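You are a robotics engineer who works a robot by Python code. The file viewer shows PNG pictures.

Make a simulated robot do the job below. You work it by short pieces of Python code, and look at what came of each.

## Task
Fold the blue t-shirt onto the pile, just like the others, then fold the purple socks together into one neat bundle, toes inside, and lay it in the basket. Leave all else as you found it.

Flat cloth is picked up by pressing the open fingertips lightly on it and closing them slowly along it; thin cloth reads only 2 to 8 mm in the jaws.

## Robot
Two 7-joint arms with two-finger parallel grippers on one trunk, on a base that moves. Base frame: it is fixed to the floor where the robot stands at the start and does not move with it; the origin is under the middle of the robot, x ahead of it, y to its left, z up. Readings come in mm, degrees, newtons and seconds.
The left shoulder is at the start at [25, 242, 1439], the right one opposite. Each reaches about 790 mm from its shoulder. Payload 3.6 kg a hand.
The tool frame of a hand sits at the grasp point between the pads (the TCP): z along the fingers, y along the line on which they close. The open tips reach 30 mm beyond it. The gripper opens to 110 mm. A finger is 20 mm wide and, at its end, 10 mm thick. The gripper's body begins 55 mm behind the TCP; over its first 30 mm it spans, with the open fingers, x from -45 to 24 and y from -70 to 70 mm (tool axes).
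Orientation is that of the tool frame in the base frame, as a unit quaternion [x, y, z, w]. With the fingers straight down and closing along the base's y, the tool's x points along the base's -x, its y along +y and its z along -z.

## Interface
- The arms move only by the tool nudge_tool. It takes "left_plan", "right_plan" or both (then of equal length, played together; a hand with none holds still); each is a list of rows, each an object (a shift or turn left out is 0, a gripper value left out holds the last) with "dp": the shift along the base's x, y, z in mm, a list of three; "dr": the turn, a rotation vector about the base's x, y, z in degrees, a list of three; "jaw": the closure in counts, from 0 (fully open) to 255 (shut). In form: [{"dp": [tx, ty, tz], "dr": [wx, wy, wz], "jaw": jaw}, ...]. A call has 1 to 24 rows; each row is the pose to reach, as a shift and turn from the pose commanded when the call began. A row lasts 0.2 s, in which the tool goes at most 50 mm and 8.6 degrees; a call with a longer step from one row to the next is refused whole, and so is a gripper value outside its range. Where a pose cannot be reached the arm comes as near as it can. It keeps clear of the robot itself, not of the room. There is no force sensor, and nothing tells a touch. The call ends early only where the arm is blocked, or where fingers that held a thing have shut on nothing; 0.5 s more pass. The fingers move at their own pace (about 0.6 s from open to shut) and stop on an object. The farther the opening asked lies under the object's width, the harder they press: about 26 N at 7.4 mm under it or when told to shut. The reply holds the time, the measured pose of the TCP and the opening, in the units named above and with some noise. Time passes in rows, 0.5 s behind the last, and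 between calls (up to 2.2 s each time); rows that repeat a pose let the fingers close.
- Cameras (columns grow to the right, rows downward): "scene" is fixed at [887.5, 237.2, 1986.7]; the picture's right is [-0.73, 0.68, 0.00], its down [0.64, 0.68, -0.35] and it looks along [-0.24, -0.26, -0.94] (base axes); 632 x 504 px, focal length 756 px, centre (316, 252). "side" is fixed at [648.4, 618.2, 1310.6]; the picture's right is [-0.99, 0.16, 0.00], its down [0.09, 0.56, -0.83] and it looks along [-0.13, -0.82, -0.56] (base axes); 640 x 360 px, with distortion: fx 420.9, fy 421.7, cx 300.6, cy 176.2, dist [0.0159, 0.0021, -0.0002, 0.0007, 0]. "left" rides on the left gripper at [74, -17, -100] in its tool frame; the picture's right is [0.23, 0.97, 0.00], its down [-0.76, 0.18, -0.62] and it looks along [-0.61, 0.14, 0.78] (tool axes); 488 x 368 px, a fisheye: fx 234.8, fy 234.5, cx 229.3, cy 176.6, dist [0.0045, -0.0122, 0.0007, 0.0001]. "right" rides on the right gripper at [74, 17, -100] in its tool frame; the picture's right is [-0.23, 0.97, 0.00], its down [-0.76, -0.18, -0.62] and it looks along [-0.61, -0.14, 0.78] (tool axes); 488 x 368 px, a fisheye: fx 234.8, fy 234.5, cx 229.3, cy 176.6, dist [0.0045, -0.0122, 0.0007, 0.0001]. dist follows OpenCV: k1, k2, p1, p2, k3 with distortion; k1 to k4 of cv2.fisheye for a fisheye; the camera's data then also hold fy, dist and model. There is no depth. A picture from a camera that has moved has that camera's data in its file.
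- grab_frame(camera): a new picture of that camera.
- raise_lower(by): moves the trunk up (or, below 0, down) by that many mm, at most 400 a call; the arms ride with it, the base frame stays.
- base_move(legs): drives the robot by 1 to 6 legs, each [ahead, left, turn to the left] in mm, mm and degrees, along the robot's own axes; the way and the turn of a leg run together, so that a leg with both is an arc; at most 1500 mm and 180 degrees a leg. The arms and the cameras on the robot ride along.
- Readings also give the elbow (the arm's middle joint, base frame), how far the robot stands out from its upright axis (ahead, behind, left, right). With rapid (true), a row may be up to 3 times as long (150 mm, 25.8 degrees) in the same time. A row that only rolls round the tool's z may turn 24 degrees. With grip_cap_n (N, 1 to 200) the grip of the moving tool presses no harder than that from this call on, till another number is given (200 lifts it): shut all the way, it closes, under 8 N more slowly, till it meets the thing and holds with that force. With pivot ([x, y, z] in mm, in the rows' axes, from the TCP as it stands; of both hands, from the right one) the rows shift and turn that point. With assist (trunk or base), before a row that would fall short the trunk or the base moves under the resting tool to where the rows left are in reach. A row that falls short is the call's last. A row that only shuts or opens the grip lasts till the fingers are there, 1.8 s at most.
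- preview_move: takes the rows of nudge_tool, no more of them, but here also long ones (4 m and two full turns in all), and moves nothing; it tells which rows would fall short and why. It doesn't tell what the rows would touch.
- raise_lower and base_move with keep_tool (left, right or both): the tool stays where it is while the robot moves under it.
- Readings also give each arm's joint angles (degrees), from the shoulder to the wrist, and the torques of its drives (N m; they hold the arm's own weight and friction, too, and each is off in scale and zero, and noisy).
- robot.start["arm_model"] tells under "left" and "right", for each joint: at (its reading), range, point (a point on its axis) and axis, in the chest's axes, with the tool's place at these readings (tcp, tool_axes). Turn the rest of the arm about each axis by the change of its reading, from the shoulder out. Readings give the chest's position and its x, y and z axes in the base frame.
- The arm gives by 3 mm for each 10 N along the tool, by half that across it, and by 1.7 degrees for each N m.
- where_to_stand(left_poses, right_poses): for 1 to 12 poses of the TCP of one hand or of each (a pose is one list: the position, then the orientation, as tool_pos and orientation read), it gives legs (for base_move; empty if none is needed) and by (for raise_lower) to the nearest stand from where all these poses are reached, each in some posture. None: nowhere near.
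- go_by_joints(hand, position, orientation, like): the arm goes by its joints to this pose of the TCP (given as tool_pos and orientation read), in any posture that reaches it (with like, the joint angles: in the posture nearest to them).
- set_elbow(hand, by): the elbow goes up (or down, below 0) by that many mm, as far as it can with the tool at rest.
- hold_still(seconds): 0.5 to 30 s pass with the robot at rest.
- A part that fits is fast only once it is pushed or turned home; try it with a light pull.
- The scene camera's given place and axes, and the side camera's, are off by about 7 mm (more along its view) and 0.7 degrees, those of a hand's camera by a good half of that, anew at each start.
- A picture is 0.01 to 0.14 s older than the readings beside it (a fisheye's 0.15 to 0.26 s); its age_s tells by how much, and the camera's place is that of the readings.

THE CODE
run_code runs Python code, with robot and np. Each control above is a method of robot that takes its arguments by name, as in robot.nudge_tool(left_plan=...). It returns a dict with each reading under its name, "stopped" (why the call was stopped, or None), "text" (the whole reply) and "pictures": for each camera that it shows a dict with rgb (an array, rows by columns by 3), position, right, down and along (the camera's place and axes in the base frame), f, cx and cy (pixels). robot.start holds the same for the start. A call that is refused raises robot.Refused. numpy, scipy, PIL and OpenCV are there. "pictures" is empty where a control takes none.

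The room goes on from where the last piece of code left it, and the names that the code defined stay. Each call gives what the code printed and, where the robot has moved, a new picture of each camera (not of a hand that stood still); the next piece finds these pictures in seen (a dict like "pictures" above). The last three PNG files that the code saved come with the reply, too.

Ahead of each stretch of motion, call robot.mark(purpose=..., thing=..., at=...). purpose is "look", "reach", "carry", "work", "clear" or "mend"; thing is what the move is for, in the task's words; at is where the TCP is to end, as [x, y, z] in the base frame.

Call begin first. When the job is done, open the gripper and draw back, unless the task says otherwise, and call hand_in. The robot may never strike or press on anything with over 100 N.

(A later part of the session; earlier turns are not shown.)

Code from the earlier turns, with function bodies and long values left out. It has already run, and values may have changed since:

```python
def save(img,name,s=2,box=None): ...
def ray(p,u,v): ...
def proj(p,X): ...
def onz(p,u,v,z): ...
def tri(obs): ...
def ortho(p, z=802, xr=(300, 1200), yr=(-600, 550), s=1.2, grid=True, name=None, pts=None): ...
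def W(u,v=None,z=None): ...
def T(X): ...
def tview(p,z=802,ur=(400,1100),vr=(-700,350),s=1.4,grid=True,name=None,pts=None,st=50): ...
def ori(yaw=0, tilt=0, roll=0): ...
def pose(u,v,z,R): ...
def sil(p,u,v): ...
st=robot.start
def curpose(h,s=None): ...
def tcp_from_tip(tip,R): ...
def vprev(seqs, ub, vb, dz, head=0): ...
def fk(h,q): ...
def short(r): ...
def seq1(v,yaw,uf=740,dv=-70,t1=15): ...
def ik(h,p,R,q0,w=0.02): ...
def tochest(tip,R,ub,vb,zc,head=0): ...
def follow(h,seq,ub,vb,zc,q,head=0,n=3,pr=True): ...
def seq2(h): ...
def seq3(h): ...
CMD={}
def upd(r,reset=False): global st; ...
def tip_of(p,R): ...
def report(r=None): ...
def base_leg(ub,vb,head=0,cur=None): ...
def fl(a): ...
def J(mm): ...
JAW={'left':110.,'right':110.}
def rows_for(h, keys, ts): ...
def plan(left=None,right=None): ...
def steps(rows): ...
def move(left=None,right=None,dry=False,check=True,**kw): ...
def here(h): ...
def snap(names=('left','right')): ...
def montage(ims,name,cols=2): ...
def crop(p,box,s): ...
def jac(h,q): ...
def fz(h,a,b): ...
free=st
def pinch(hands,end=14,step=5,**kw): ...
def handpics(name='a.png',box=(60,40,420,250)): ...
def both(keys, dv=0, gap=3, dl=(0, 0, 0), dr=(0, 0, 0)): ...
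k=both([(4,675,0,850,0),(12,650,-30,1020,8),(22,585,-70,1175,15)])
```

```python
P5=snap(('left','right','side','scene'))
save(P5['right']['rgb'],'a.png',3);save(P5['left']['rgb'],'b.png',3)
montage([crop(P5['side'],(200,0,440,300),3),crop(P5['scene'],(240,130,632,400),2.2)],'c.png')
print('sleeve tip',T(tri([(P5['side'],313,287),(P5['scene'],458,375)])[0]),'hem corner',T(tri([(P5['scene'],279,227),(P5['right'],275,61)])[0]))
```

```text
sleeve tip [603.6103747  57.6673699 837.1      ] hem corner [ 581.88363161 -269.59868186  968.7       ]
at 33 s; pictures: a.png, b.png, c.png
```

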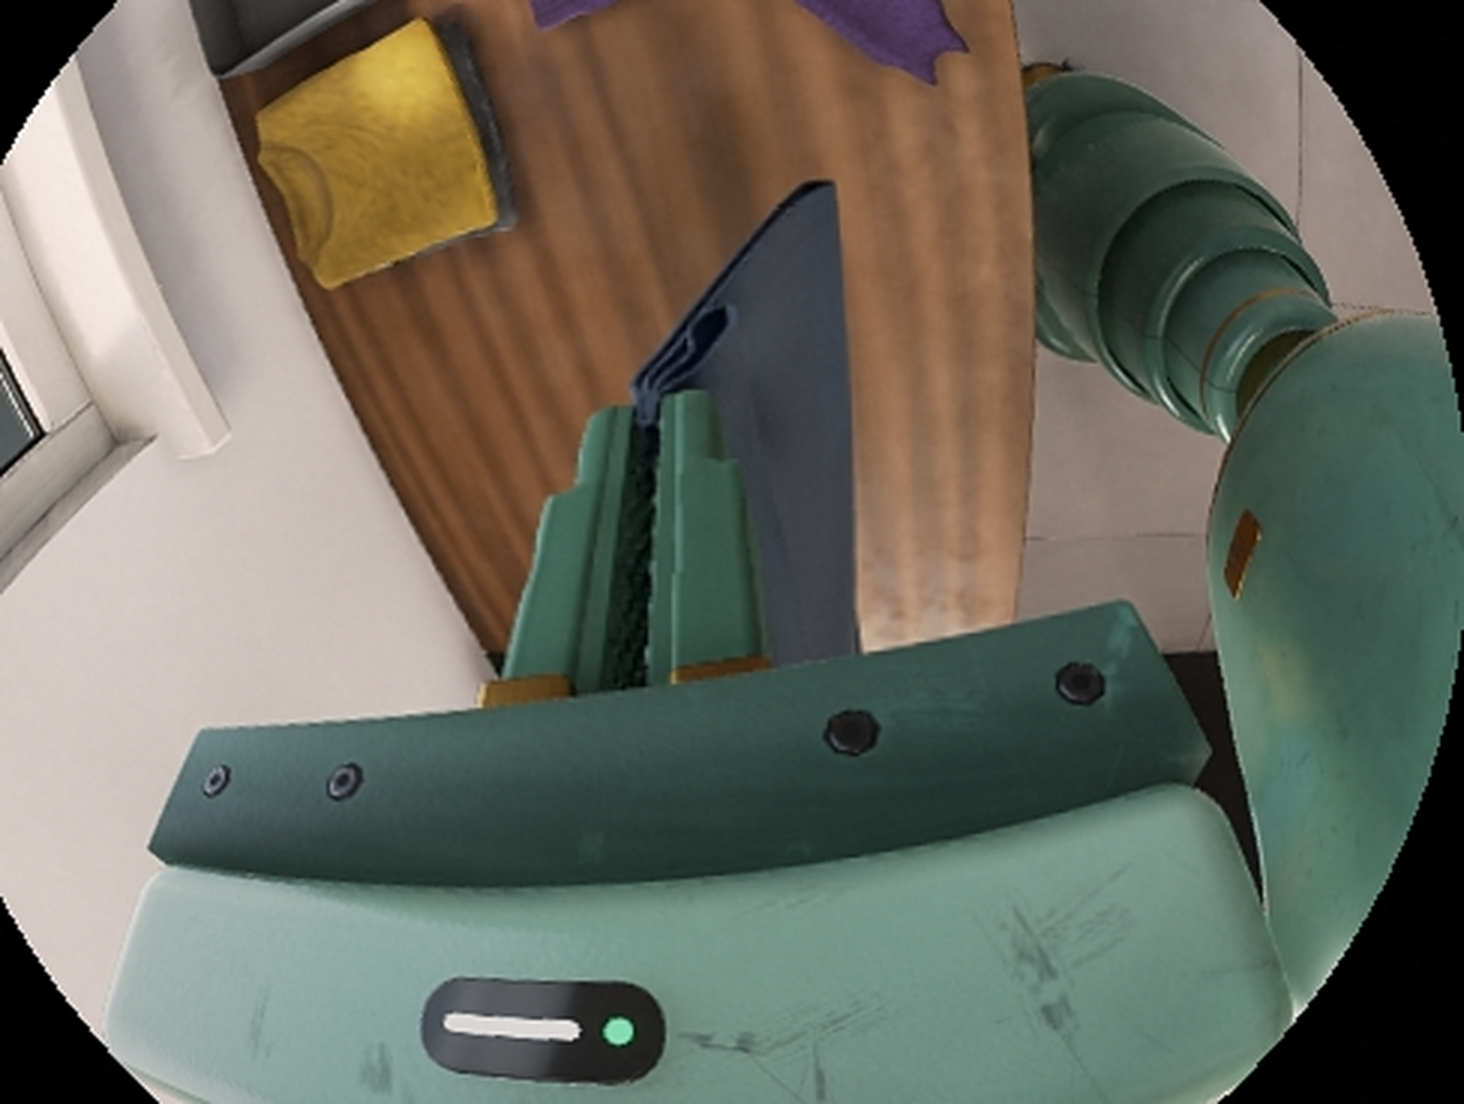

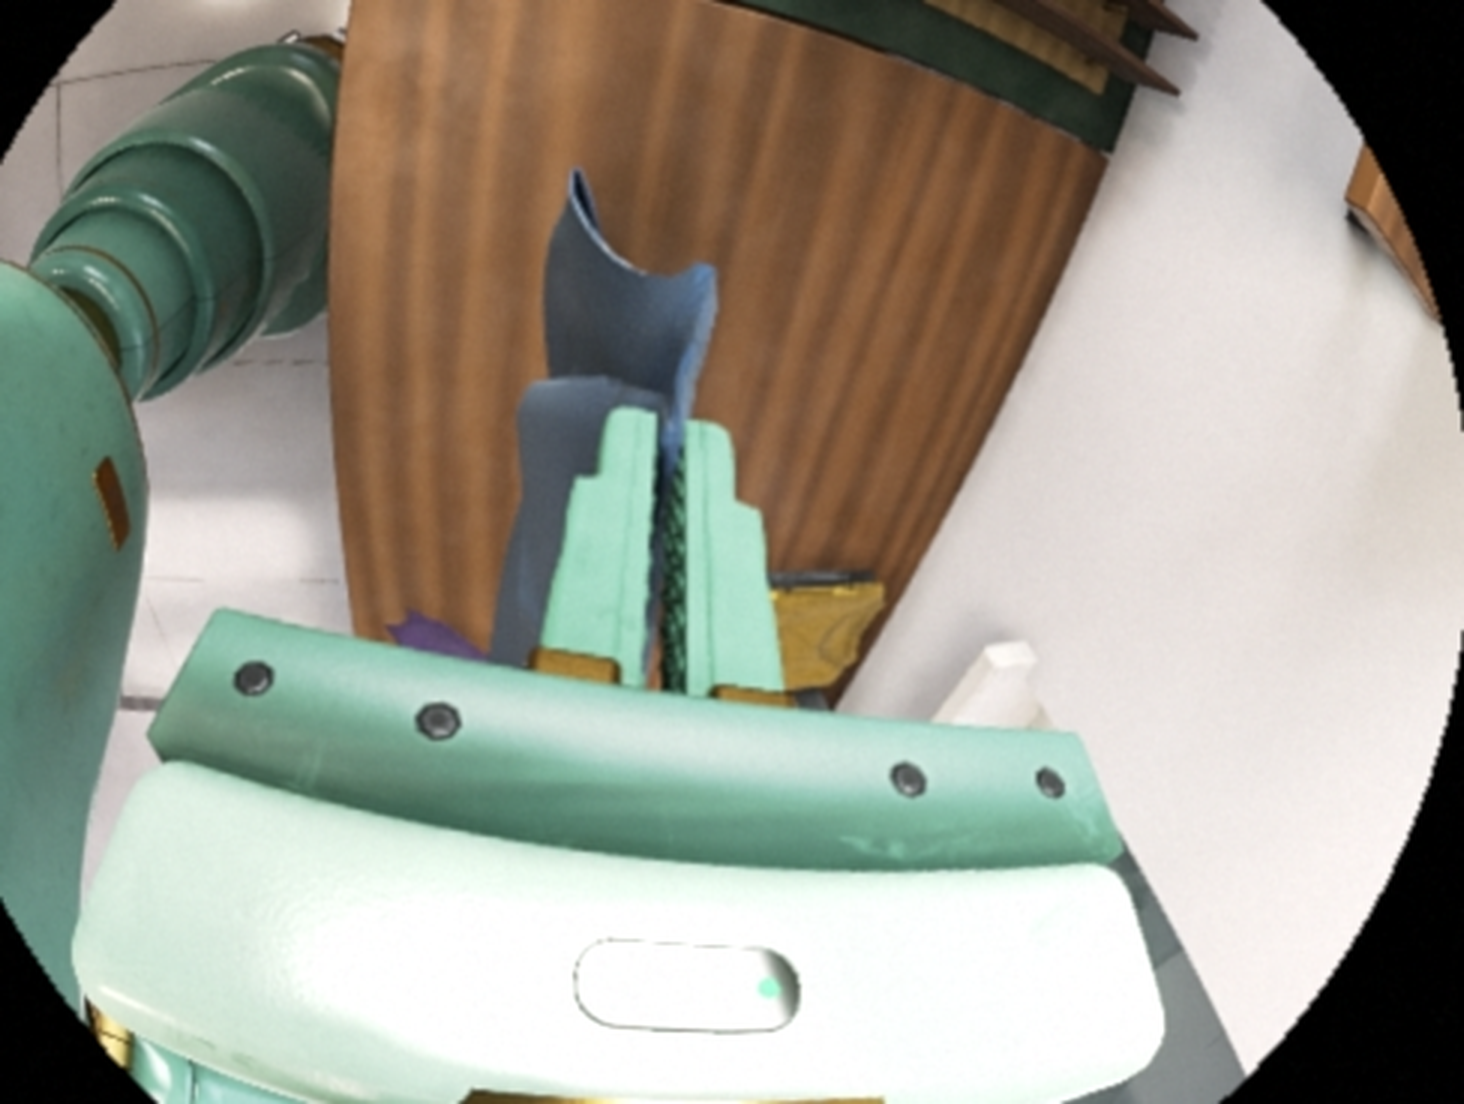

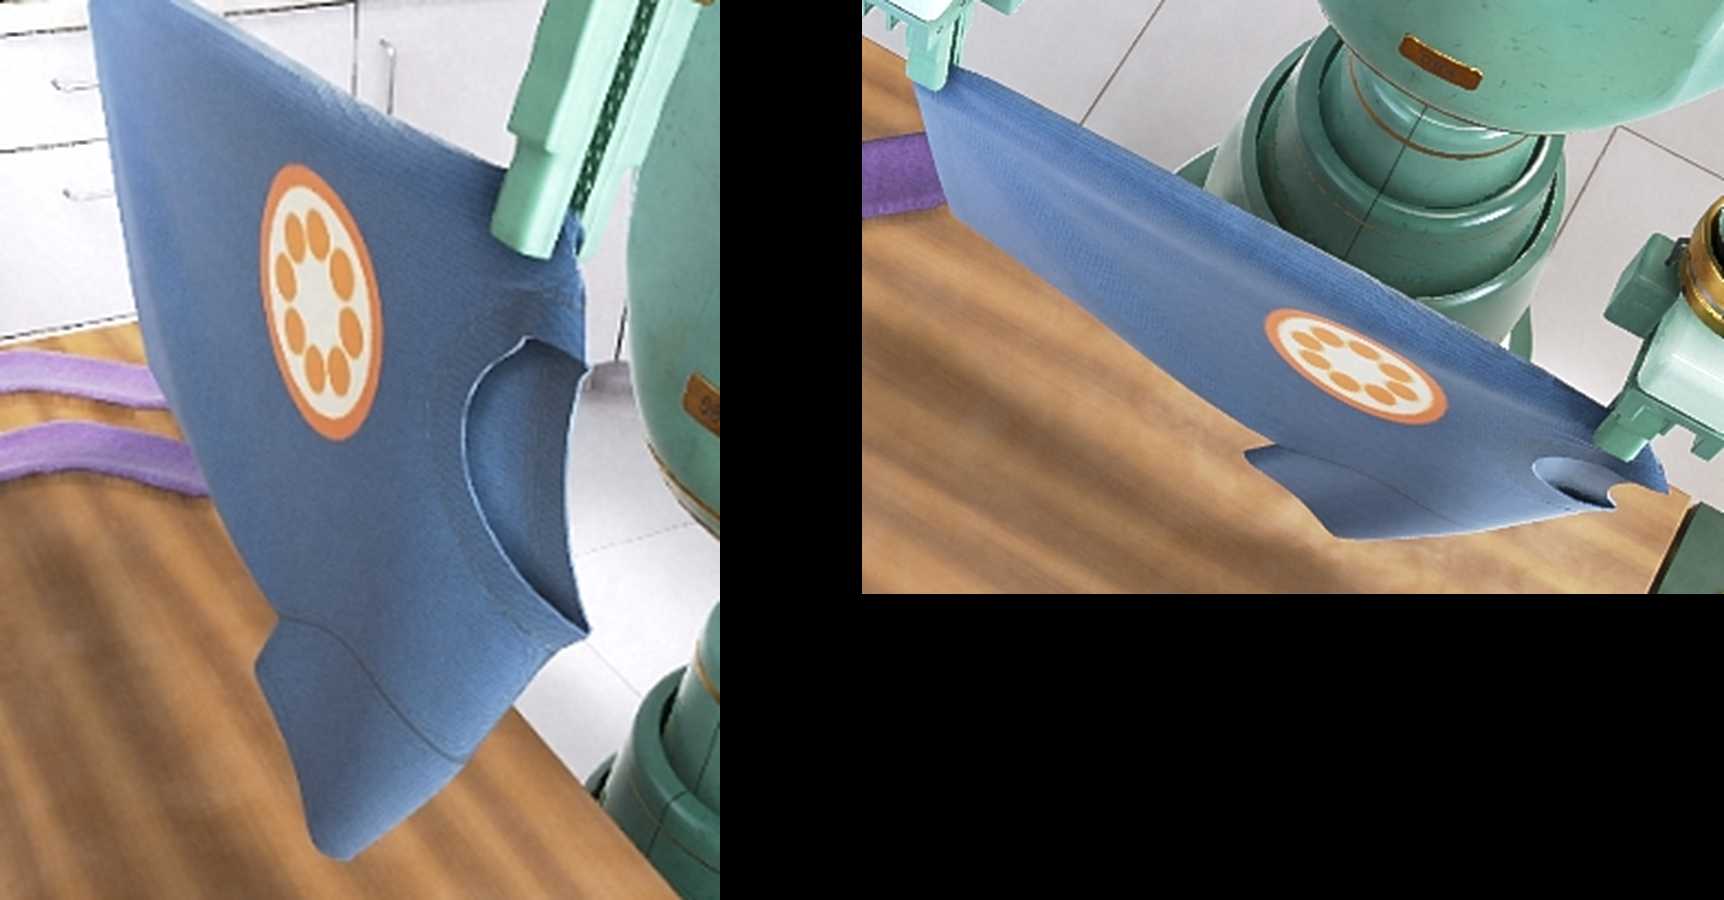

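```python
for a in [(230,434),(214,452),(180,459)]:
    for b in [(985,646),(1000,668),(1030,641),(1037,662)]:
        X,e=tri([(P5['right'],a[0]/3,a[1]/3),(P5['left'],b[0]/3,b[1]/3)]); print(a,b,T(X).round(),e)
def onu(p,a,b,u):
    o,d=ray(p,a,b); o=T(o);d=T(d); return (o+d*(u-o[0])/d[0]).round()
print(onu(P5['right'],60,153,1055),onu(P5['left'],1030/3,641/3,1055),onu(P5['left'],1037/3,662/3,1055))
print('wall foot',T(onz(P5['right'],400/3,500/3,802)).round(),T(onz(P5['left'],1000/3,400/3,802)).round())
montage([crop(P5['right'],(0,0,130,200),6),crop(P5['left'],(290,180,390,260),8)],'a.png')
```

```text
(230, 434) (985, 646) [1020. -191.  995.] [14.4, 14.4]
(230, 434) (1000, 668) [1018. -194. 1010.] [1.9, 1.9]
(230, 434) (1030, 641) [1063. -181.  988.] [2.5, 2.5]
(230, 434) (1037, 662) [1053. -185. 1005.] [11.5, 11.5]
(214, 452) (985, 646) [1018. -187. 1007.] [23.4, 23.4]
(214, 452) (1000, 668) [1018. -190. 1021.] [11.0, 11.0]
(214, 452) (1030, 641) [1063. -177. 1000.] [7.4, 7.4]
(214, 452) (1037, 662) [1054. -181. 1015.] [1.8, 1.8]
(180, 459) (985, 646) [1029. -194. 1015.] [37.0, 37.0]
(180, 459) (1000, 668) [1032. -198. 1028.] [24.2, 24.2]
(180, 459) (1030, 641) [1080. -186. 1007.] [21.8, 21.8]
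(180, 459) (1037, 662) [1072. -190. 1021.] [12.0, 12.0]
[1055. -197. 1043.] [1055. -174.  996.] [1055. -181. 1017.]
wall foot [1115.   33.  802.] [1058.  -20.  802.]
at 33 s; pictures: a.png
```

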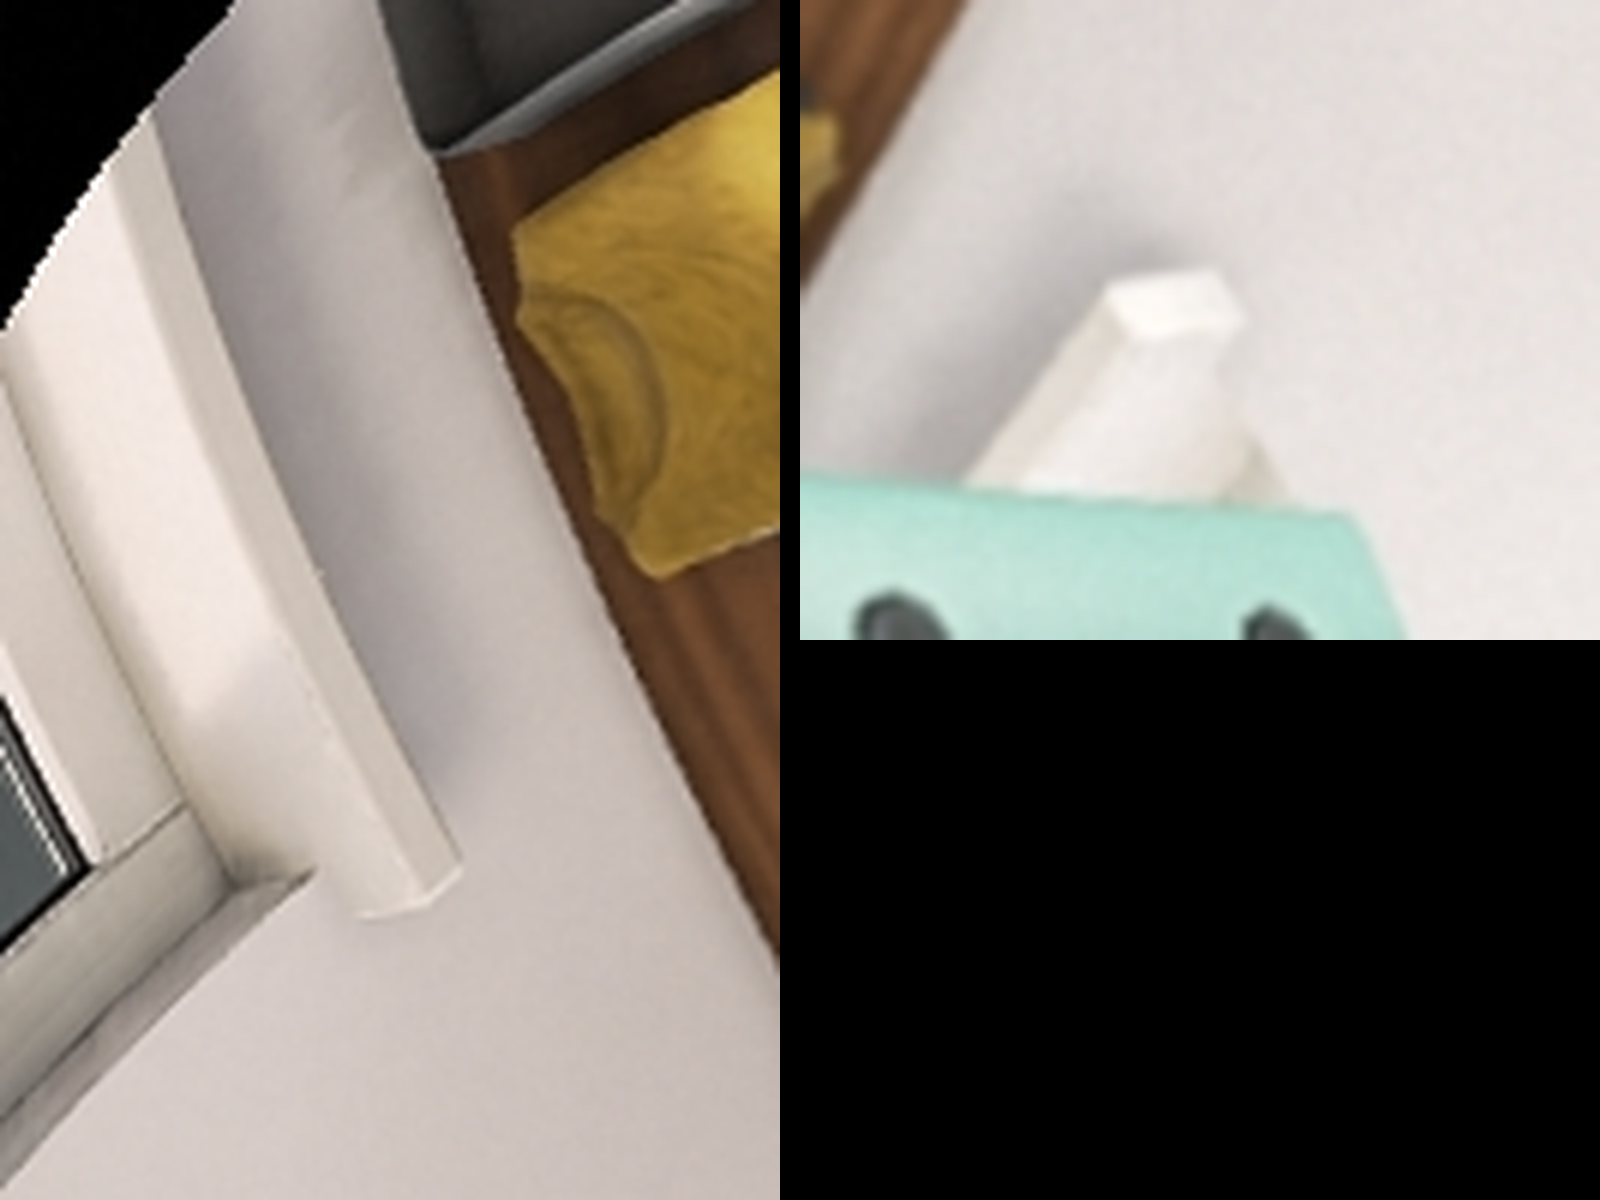

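```python
robot.mark(purpose='work',thing='blue t-shirt',at=fl(W(775,135,1000)))
k=both([(4,572,-70,1146,15),(8,610,-70,1122,15),(14,688,-70,1050,18),(22,778,-70,972,22)])
move(**k)
P6=snap(('left','right','side','scene'))
tview(P6['scene'],name='a.png',ur=(450,900),vr=(-350,250),s=2.4)
montage([crop(P6['left'],(60,0,420,250),3),crop(P6['right'],(60,0,420,250),3)],'b.png',1)
save(P6['side']['rgb'],'c.png',3,(60,60,460,360))
```

```text
t 38.3 stopped None
left tip [772.1 136.4 969.2] err [-0.8 -0.1  0.3] open 4.8 q [  62   26  -52   87   79 -112  -11] tq [14.54, 1.57, 5.35, 4.12, -0.28, -0.26, -0.02] elb [ 477.  318. 1102.]
right tip [ 782.9 -262.2  976. ] err [0.  0.4 1.1] open 4.5 q [  64   31  -52   85   81 -108  -17] tq [13.43, 2.93, 6.76, 2.84, -0.16, 0.02, 0.16] elb [ 470. -425. 1117.]
base [168. -41.   0.] 0.0 chest [ 205.  -40. 1249.] [630.0, 330.0, 440.0, 460.0]
at 38 s; pictures: scene, right, left, side, a.png, b.png, c.png
```

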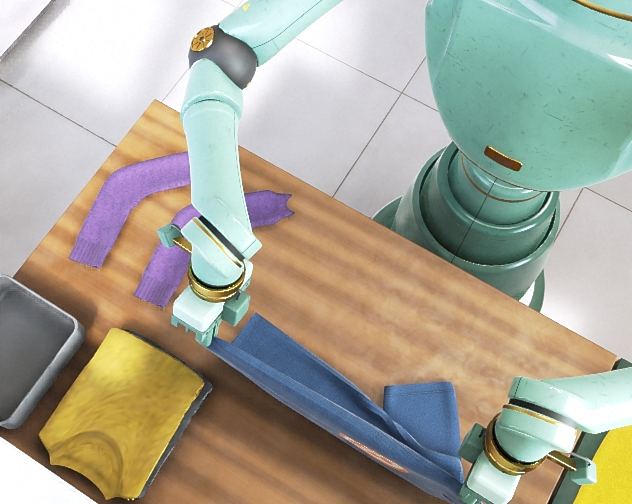

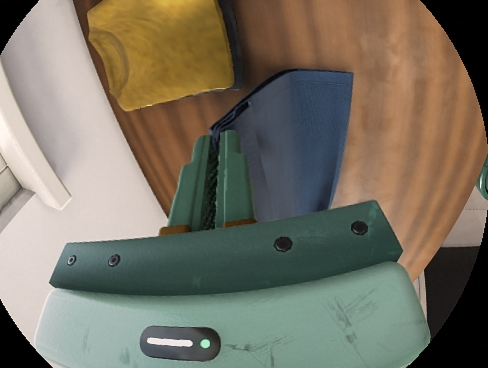

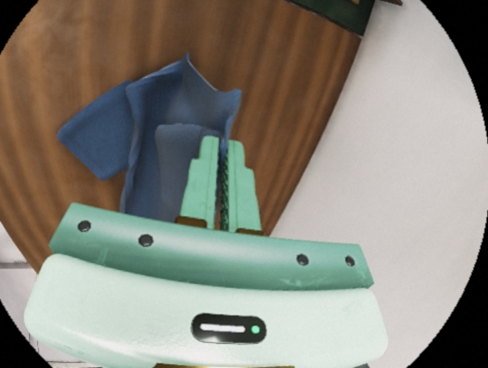

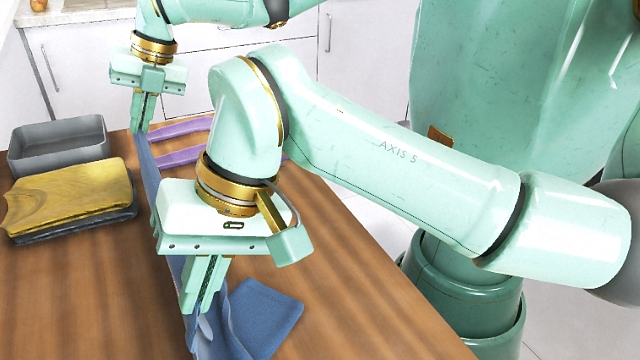

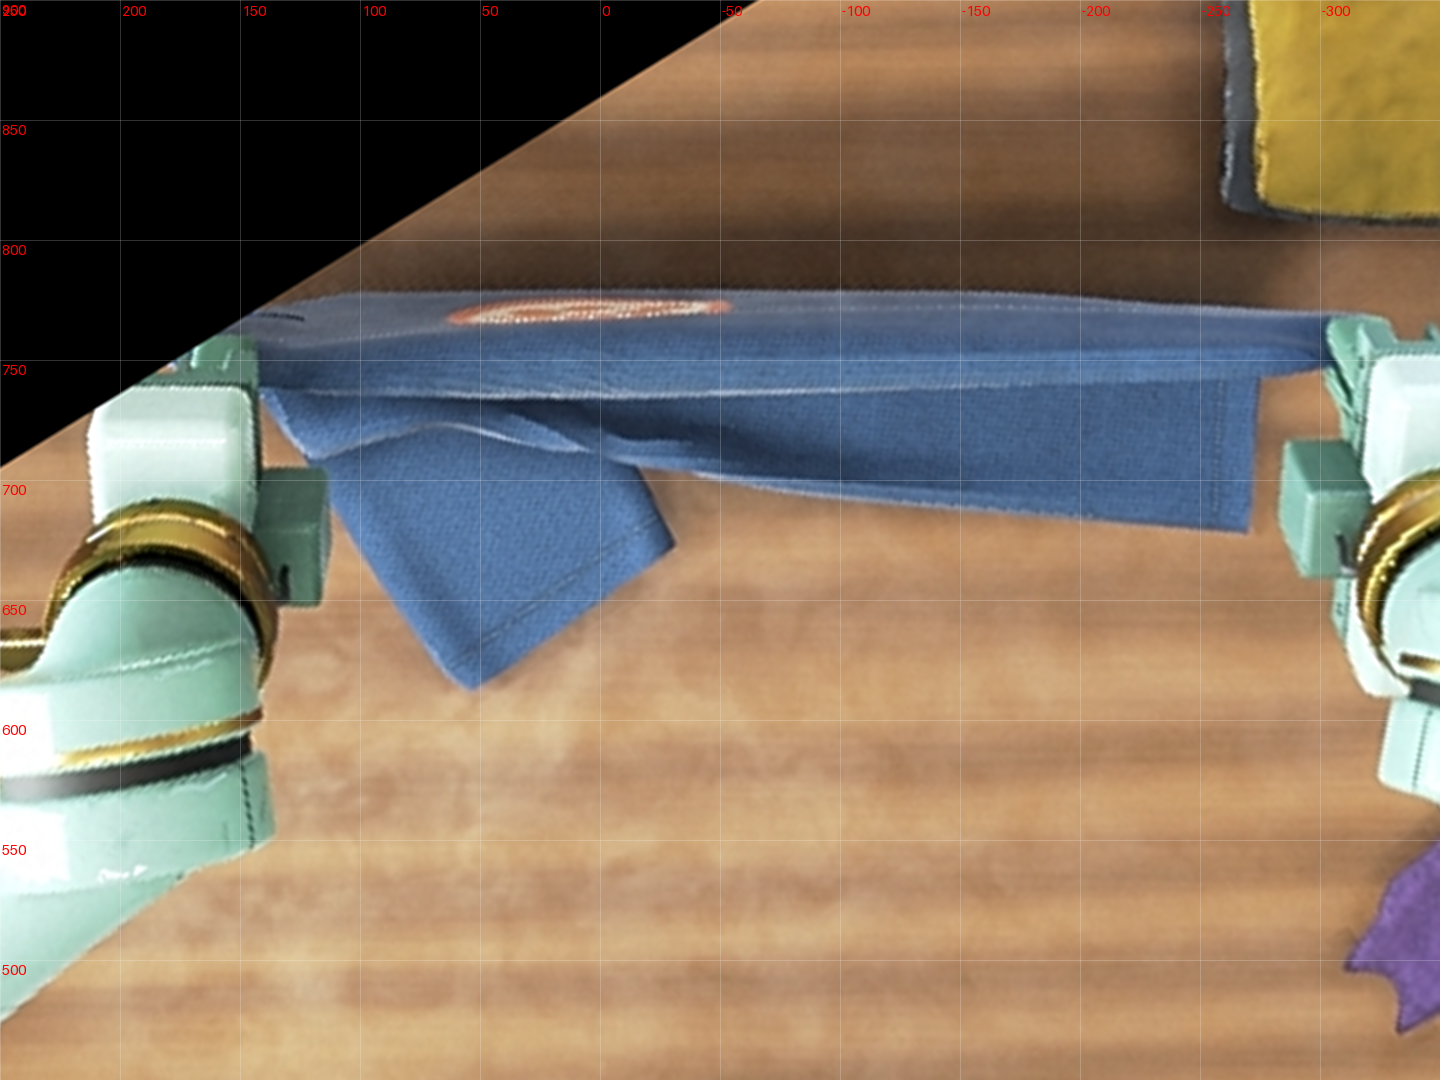

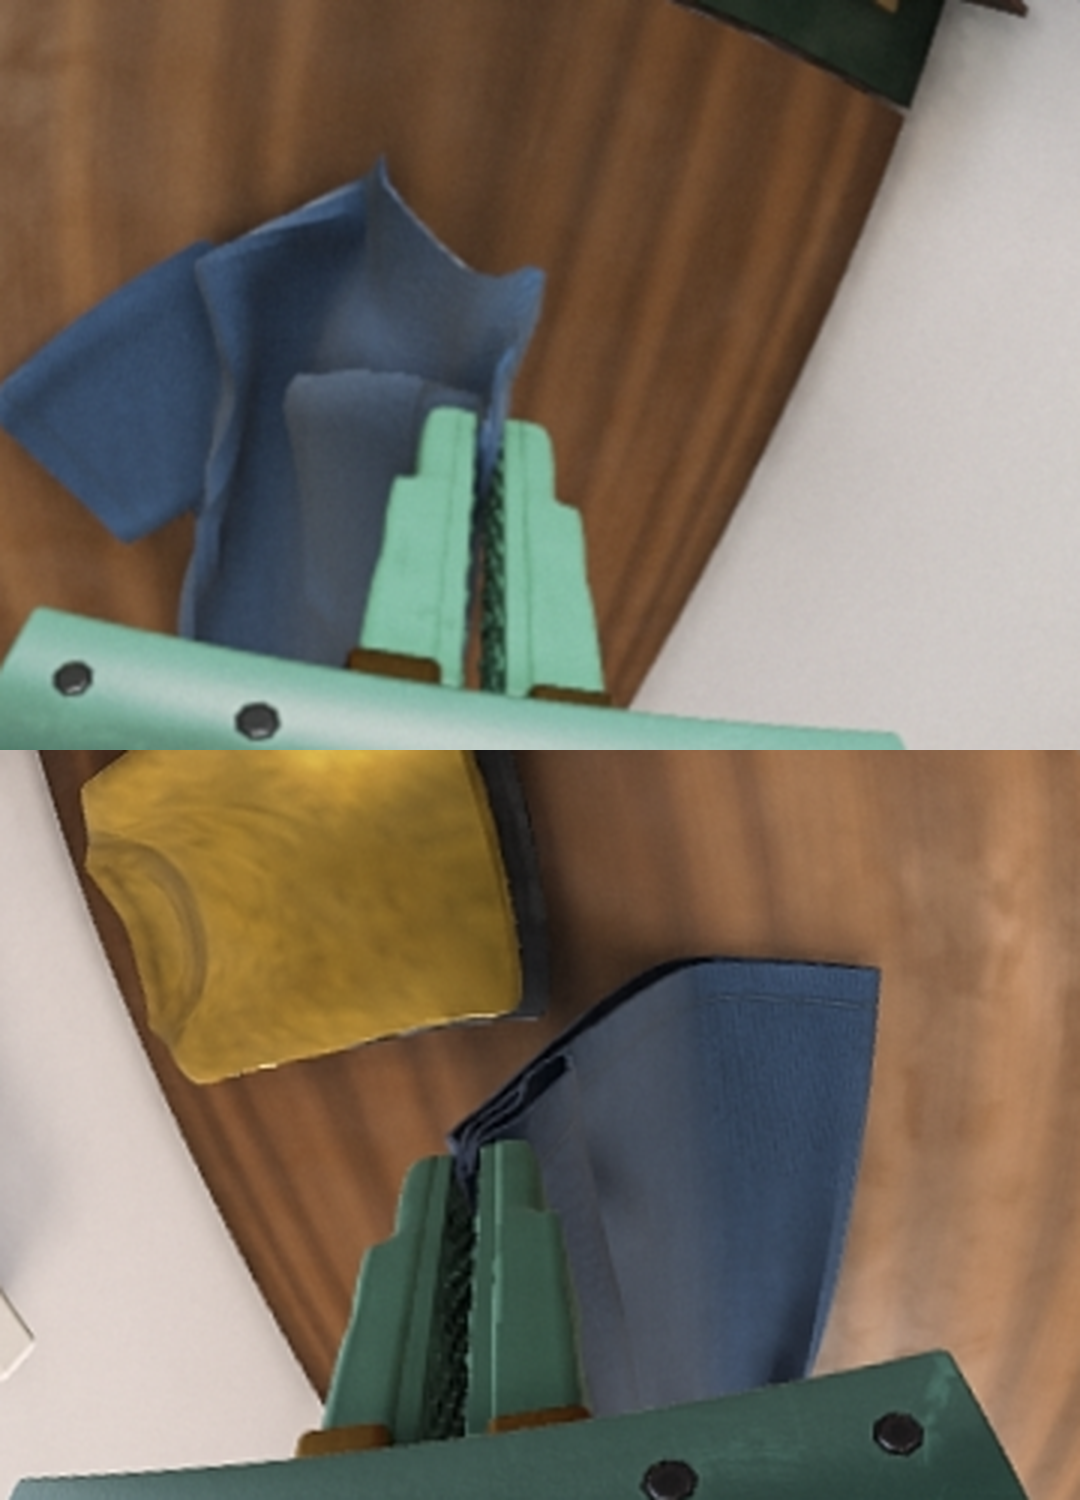

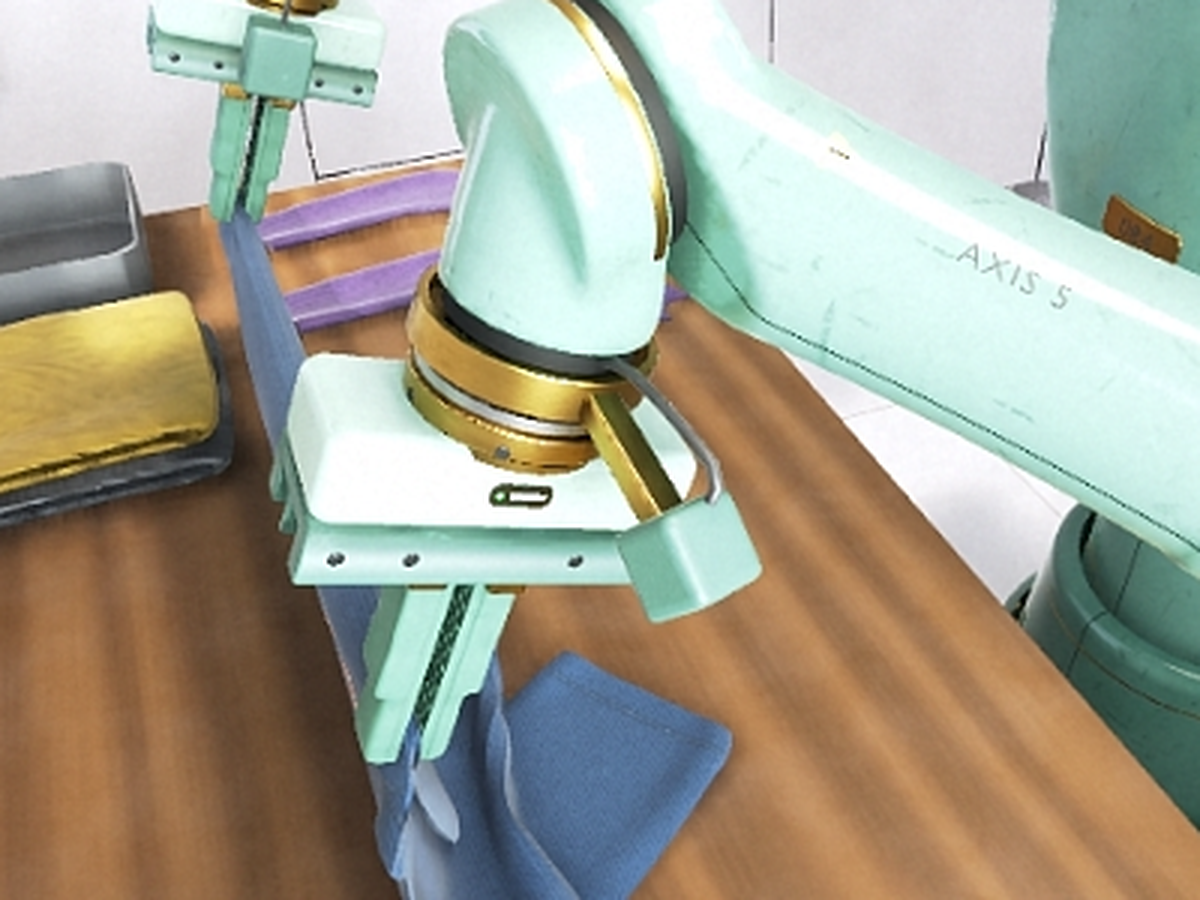

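```python
k=both([(6,822,-52,968,27)])
move(**k)
P7=snap(('left','right','side','scene'))
tview(P7['scene'],name='a.png',ur=(450,900),vr=(-350,250),s=2.4)
montage([crop(P7['left'],(40,0,400,250),3),crop(P7['right'],(60,0,420,250),3)],'b.png',1)
```

```text
t 40.1 stopped None
left tip [816.8 154.6 965.2] err [-0.2  0.2  0.2] open 4.8 q [  63   25  -50   79   70 -100  -22] tq [15.13, 1.92, 5.21, 4.45, -0.41, -0.13, 0.01] elb [ 481.  313. 1105.]
right tip [ 827.1 -244.1  971. ] err [0.2 0.4 0.1] open 4.5 q [ 66  25 -53  75  71 -98 -24] tq [14.61, 2.3, 6.72, 2.58, -0.18, 0.14, 0.21] elb [ 485. -395. 1117.]
base [168. -41.   0.] 0.0 chest [ 205.  -40. 1249.] [670.0, 330.0, 430.0, 430.0]
at 40 s; pictures: scene, right, left, side, a.png, b.png
```

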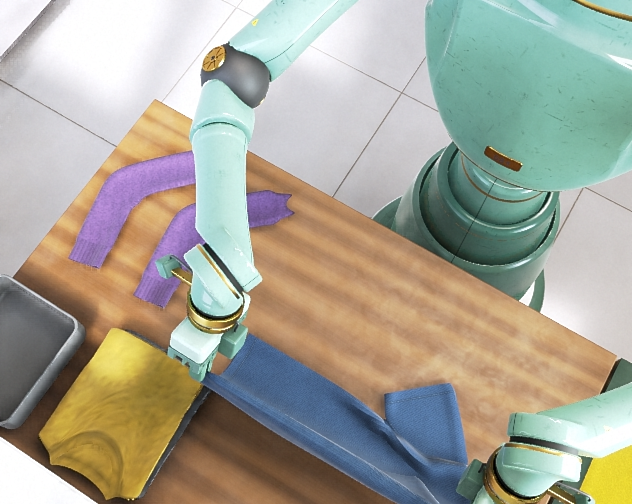

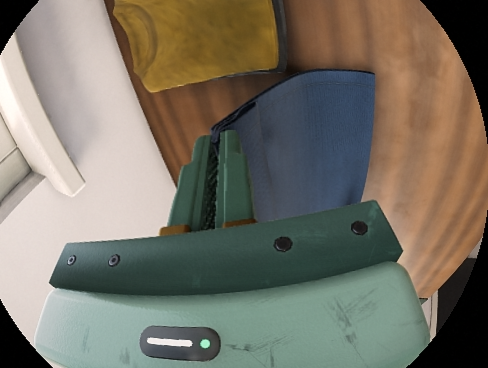

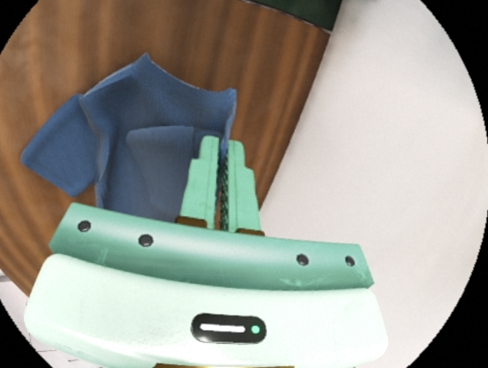

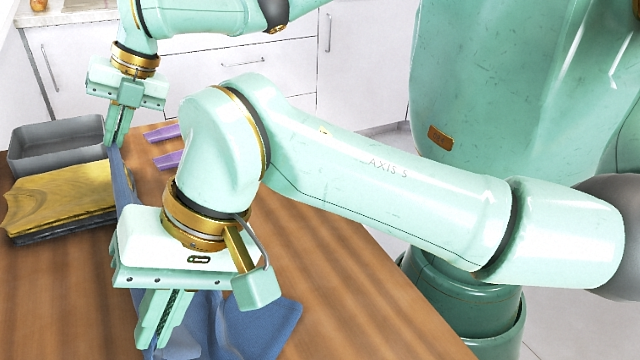

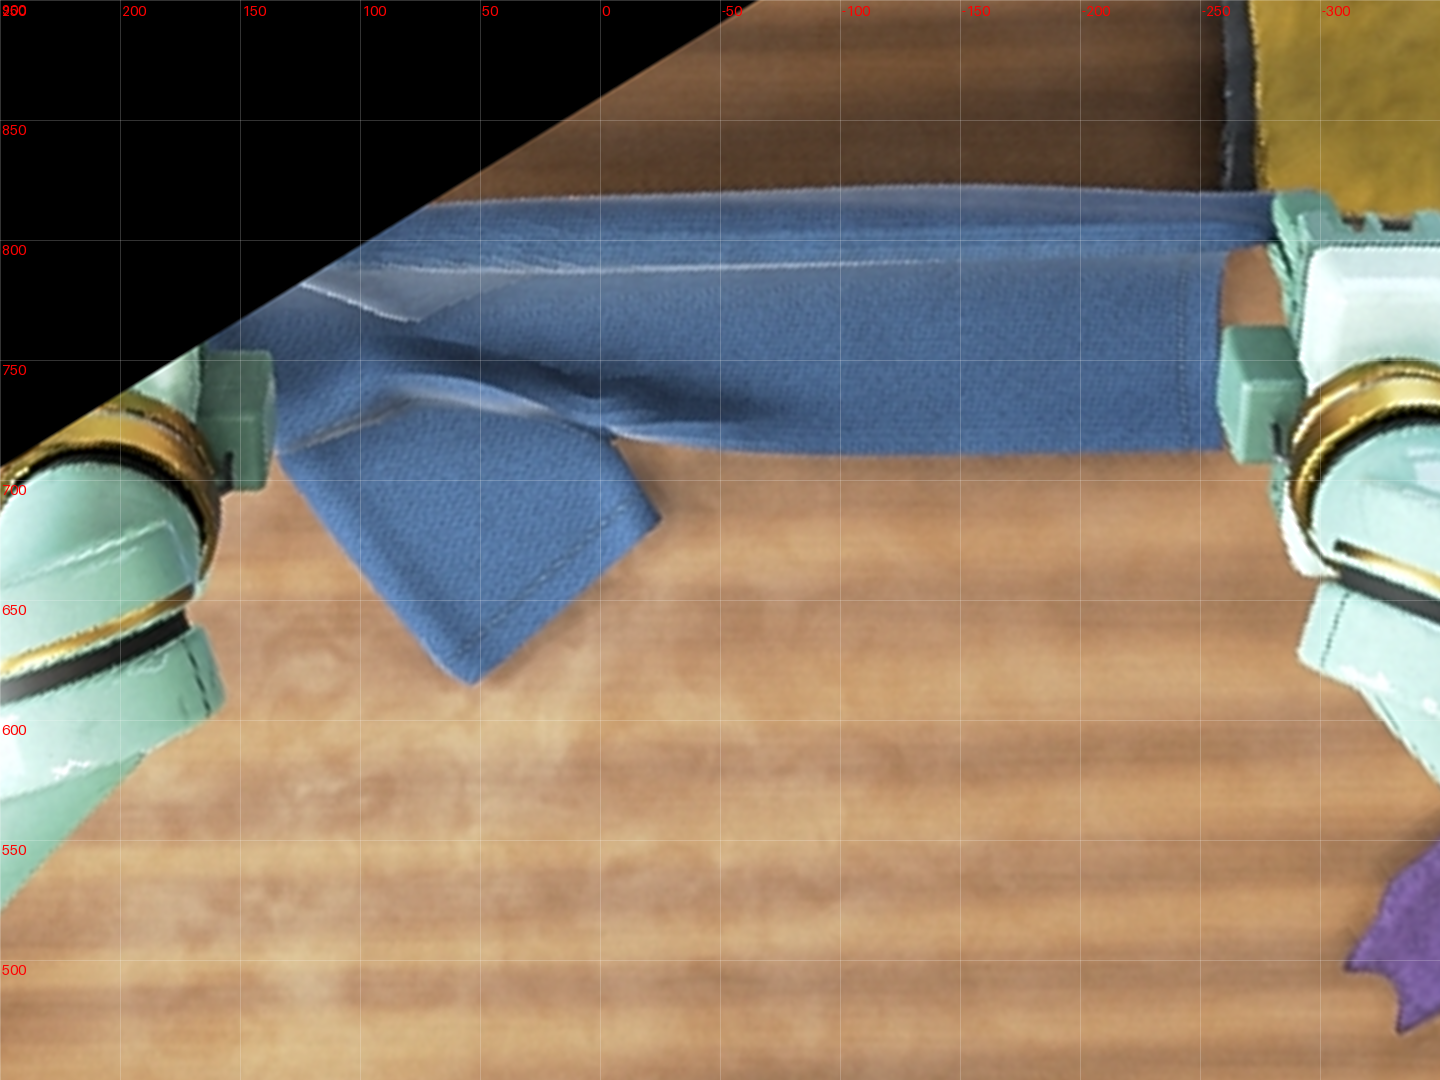

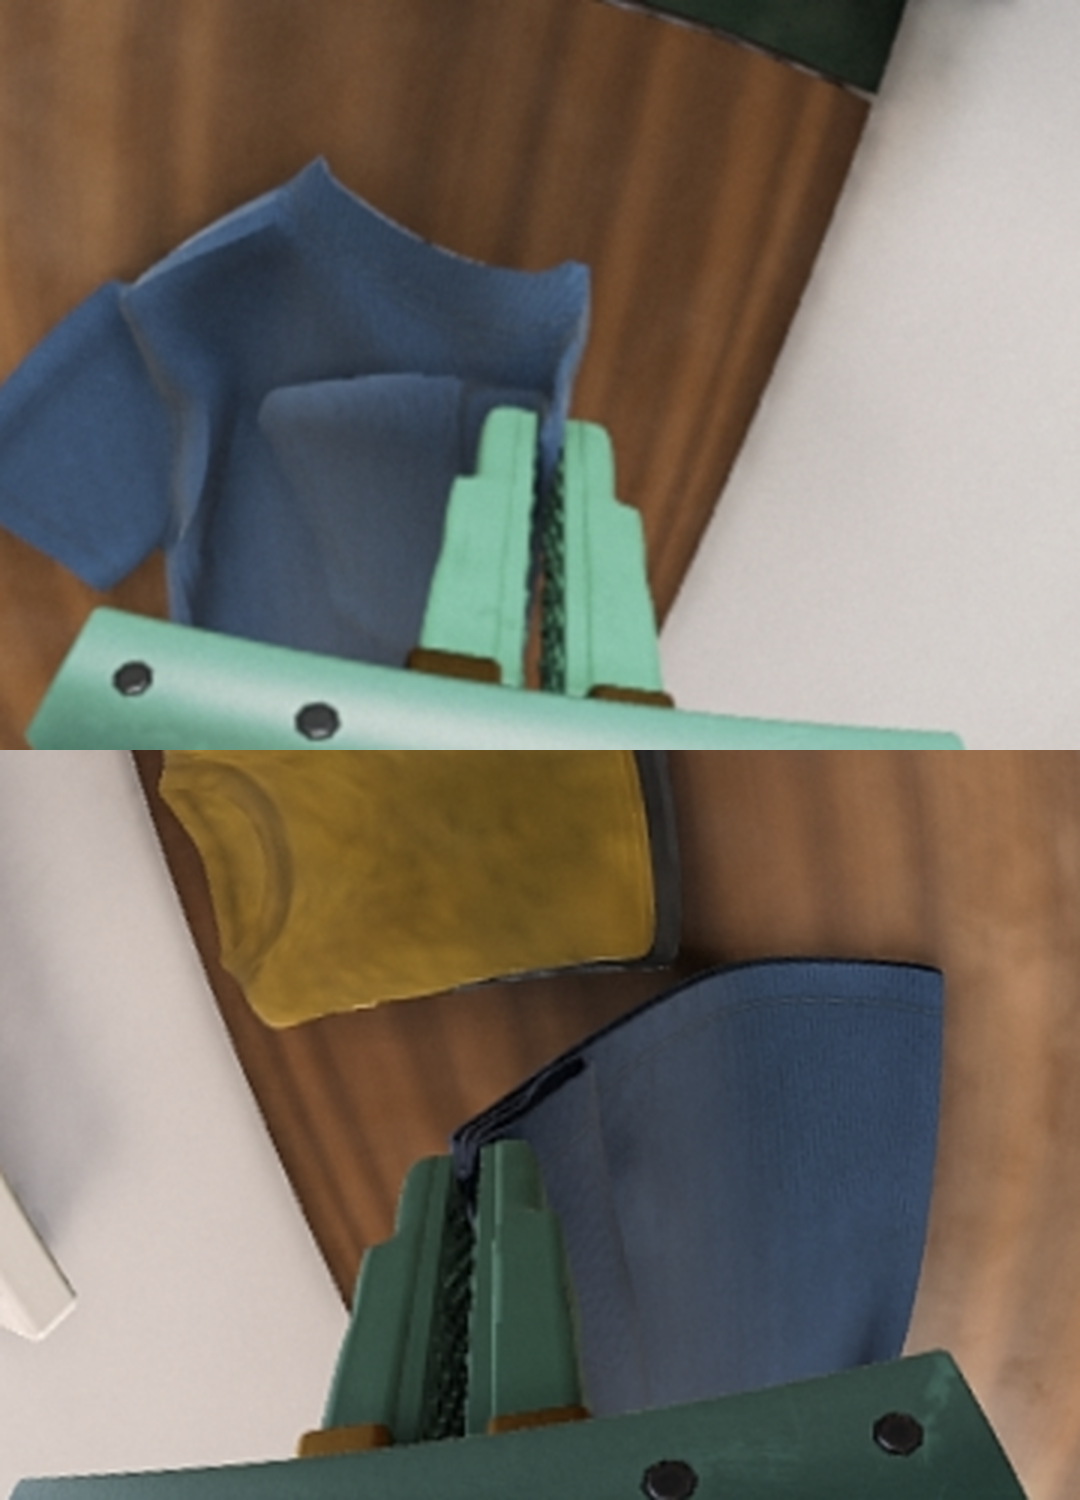

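```python
robot.mark(purpose='work',thing='blue t-shirt',at=fl(W(610,150,838)))
k=both([(5,775,-54,970,27),(9,740,-55,940,30),(14,704,-55,885,35),(18,670,-55,846,41),(24,635,-55,818,45)])
move(**k)
P8=snap(('left','right','side','scene'))
tview(P8['scene'],z=806,name='a.png',ur=(450,900),vr=(-350,250),s=2.4)
montage([crop(P8['left'],(40,0,440,250),3),crop(P8['right'],(40,0,440,250),3)],'b.png',1)
```

```text
t 45.5 stopped None
left tip [629.1 151.8 815.9] err [-0.9  0.4  1. ] open 4.5 q [ 24  42 -61 115  16 -79   3] tq [6.67, 3.12, 3.96, 5.13, -0.6, -0.31, -0.01] elb [ 319.  392. 1017.]
right tip [ 639.2 -247.2  821.9] err [-0.6  0.2  1.1] open 4.5 q [ 26  44 -60 114  19 -76   1] tq [6.75, 4.55, 5.67, 4.05, -0.28, -0.19, 0.08] elb [ 320. -481. 1026.]
base [168. -41.   0.] 0.0 chest [ 205.  -40. 1248.] [480.0, 330.0, 510.0, 510.0]
at 46 s; pictures: scene, right, left, side, a.png, b.png
```

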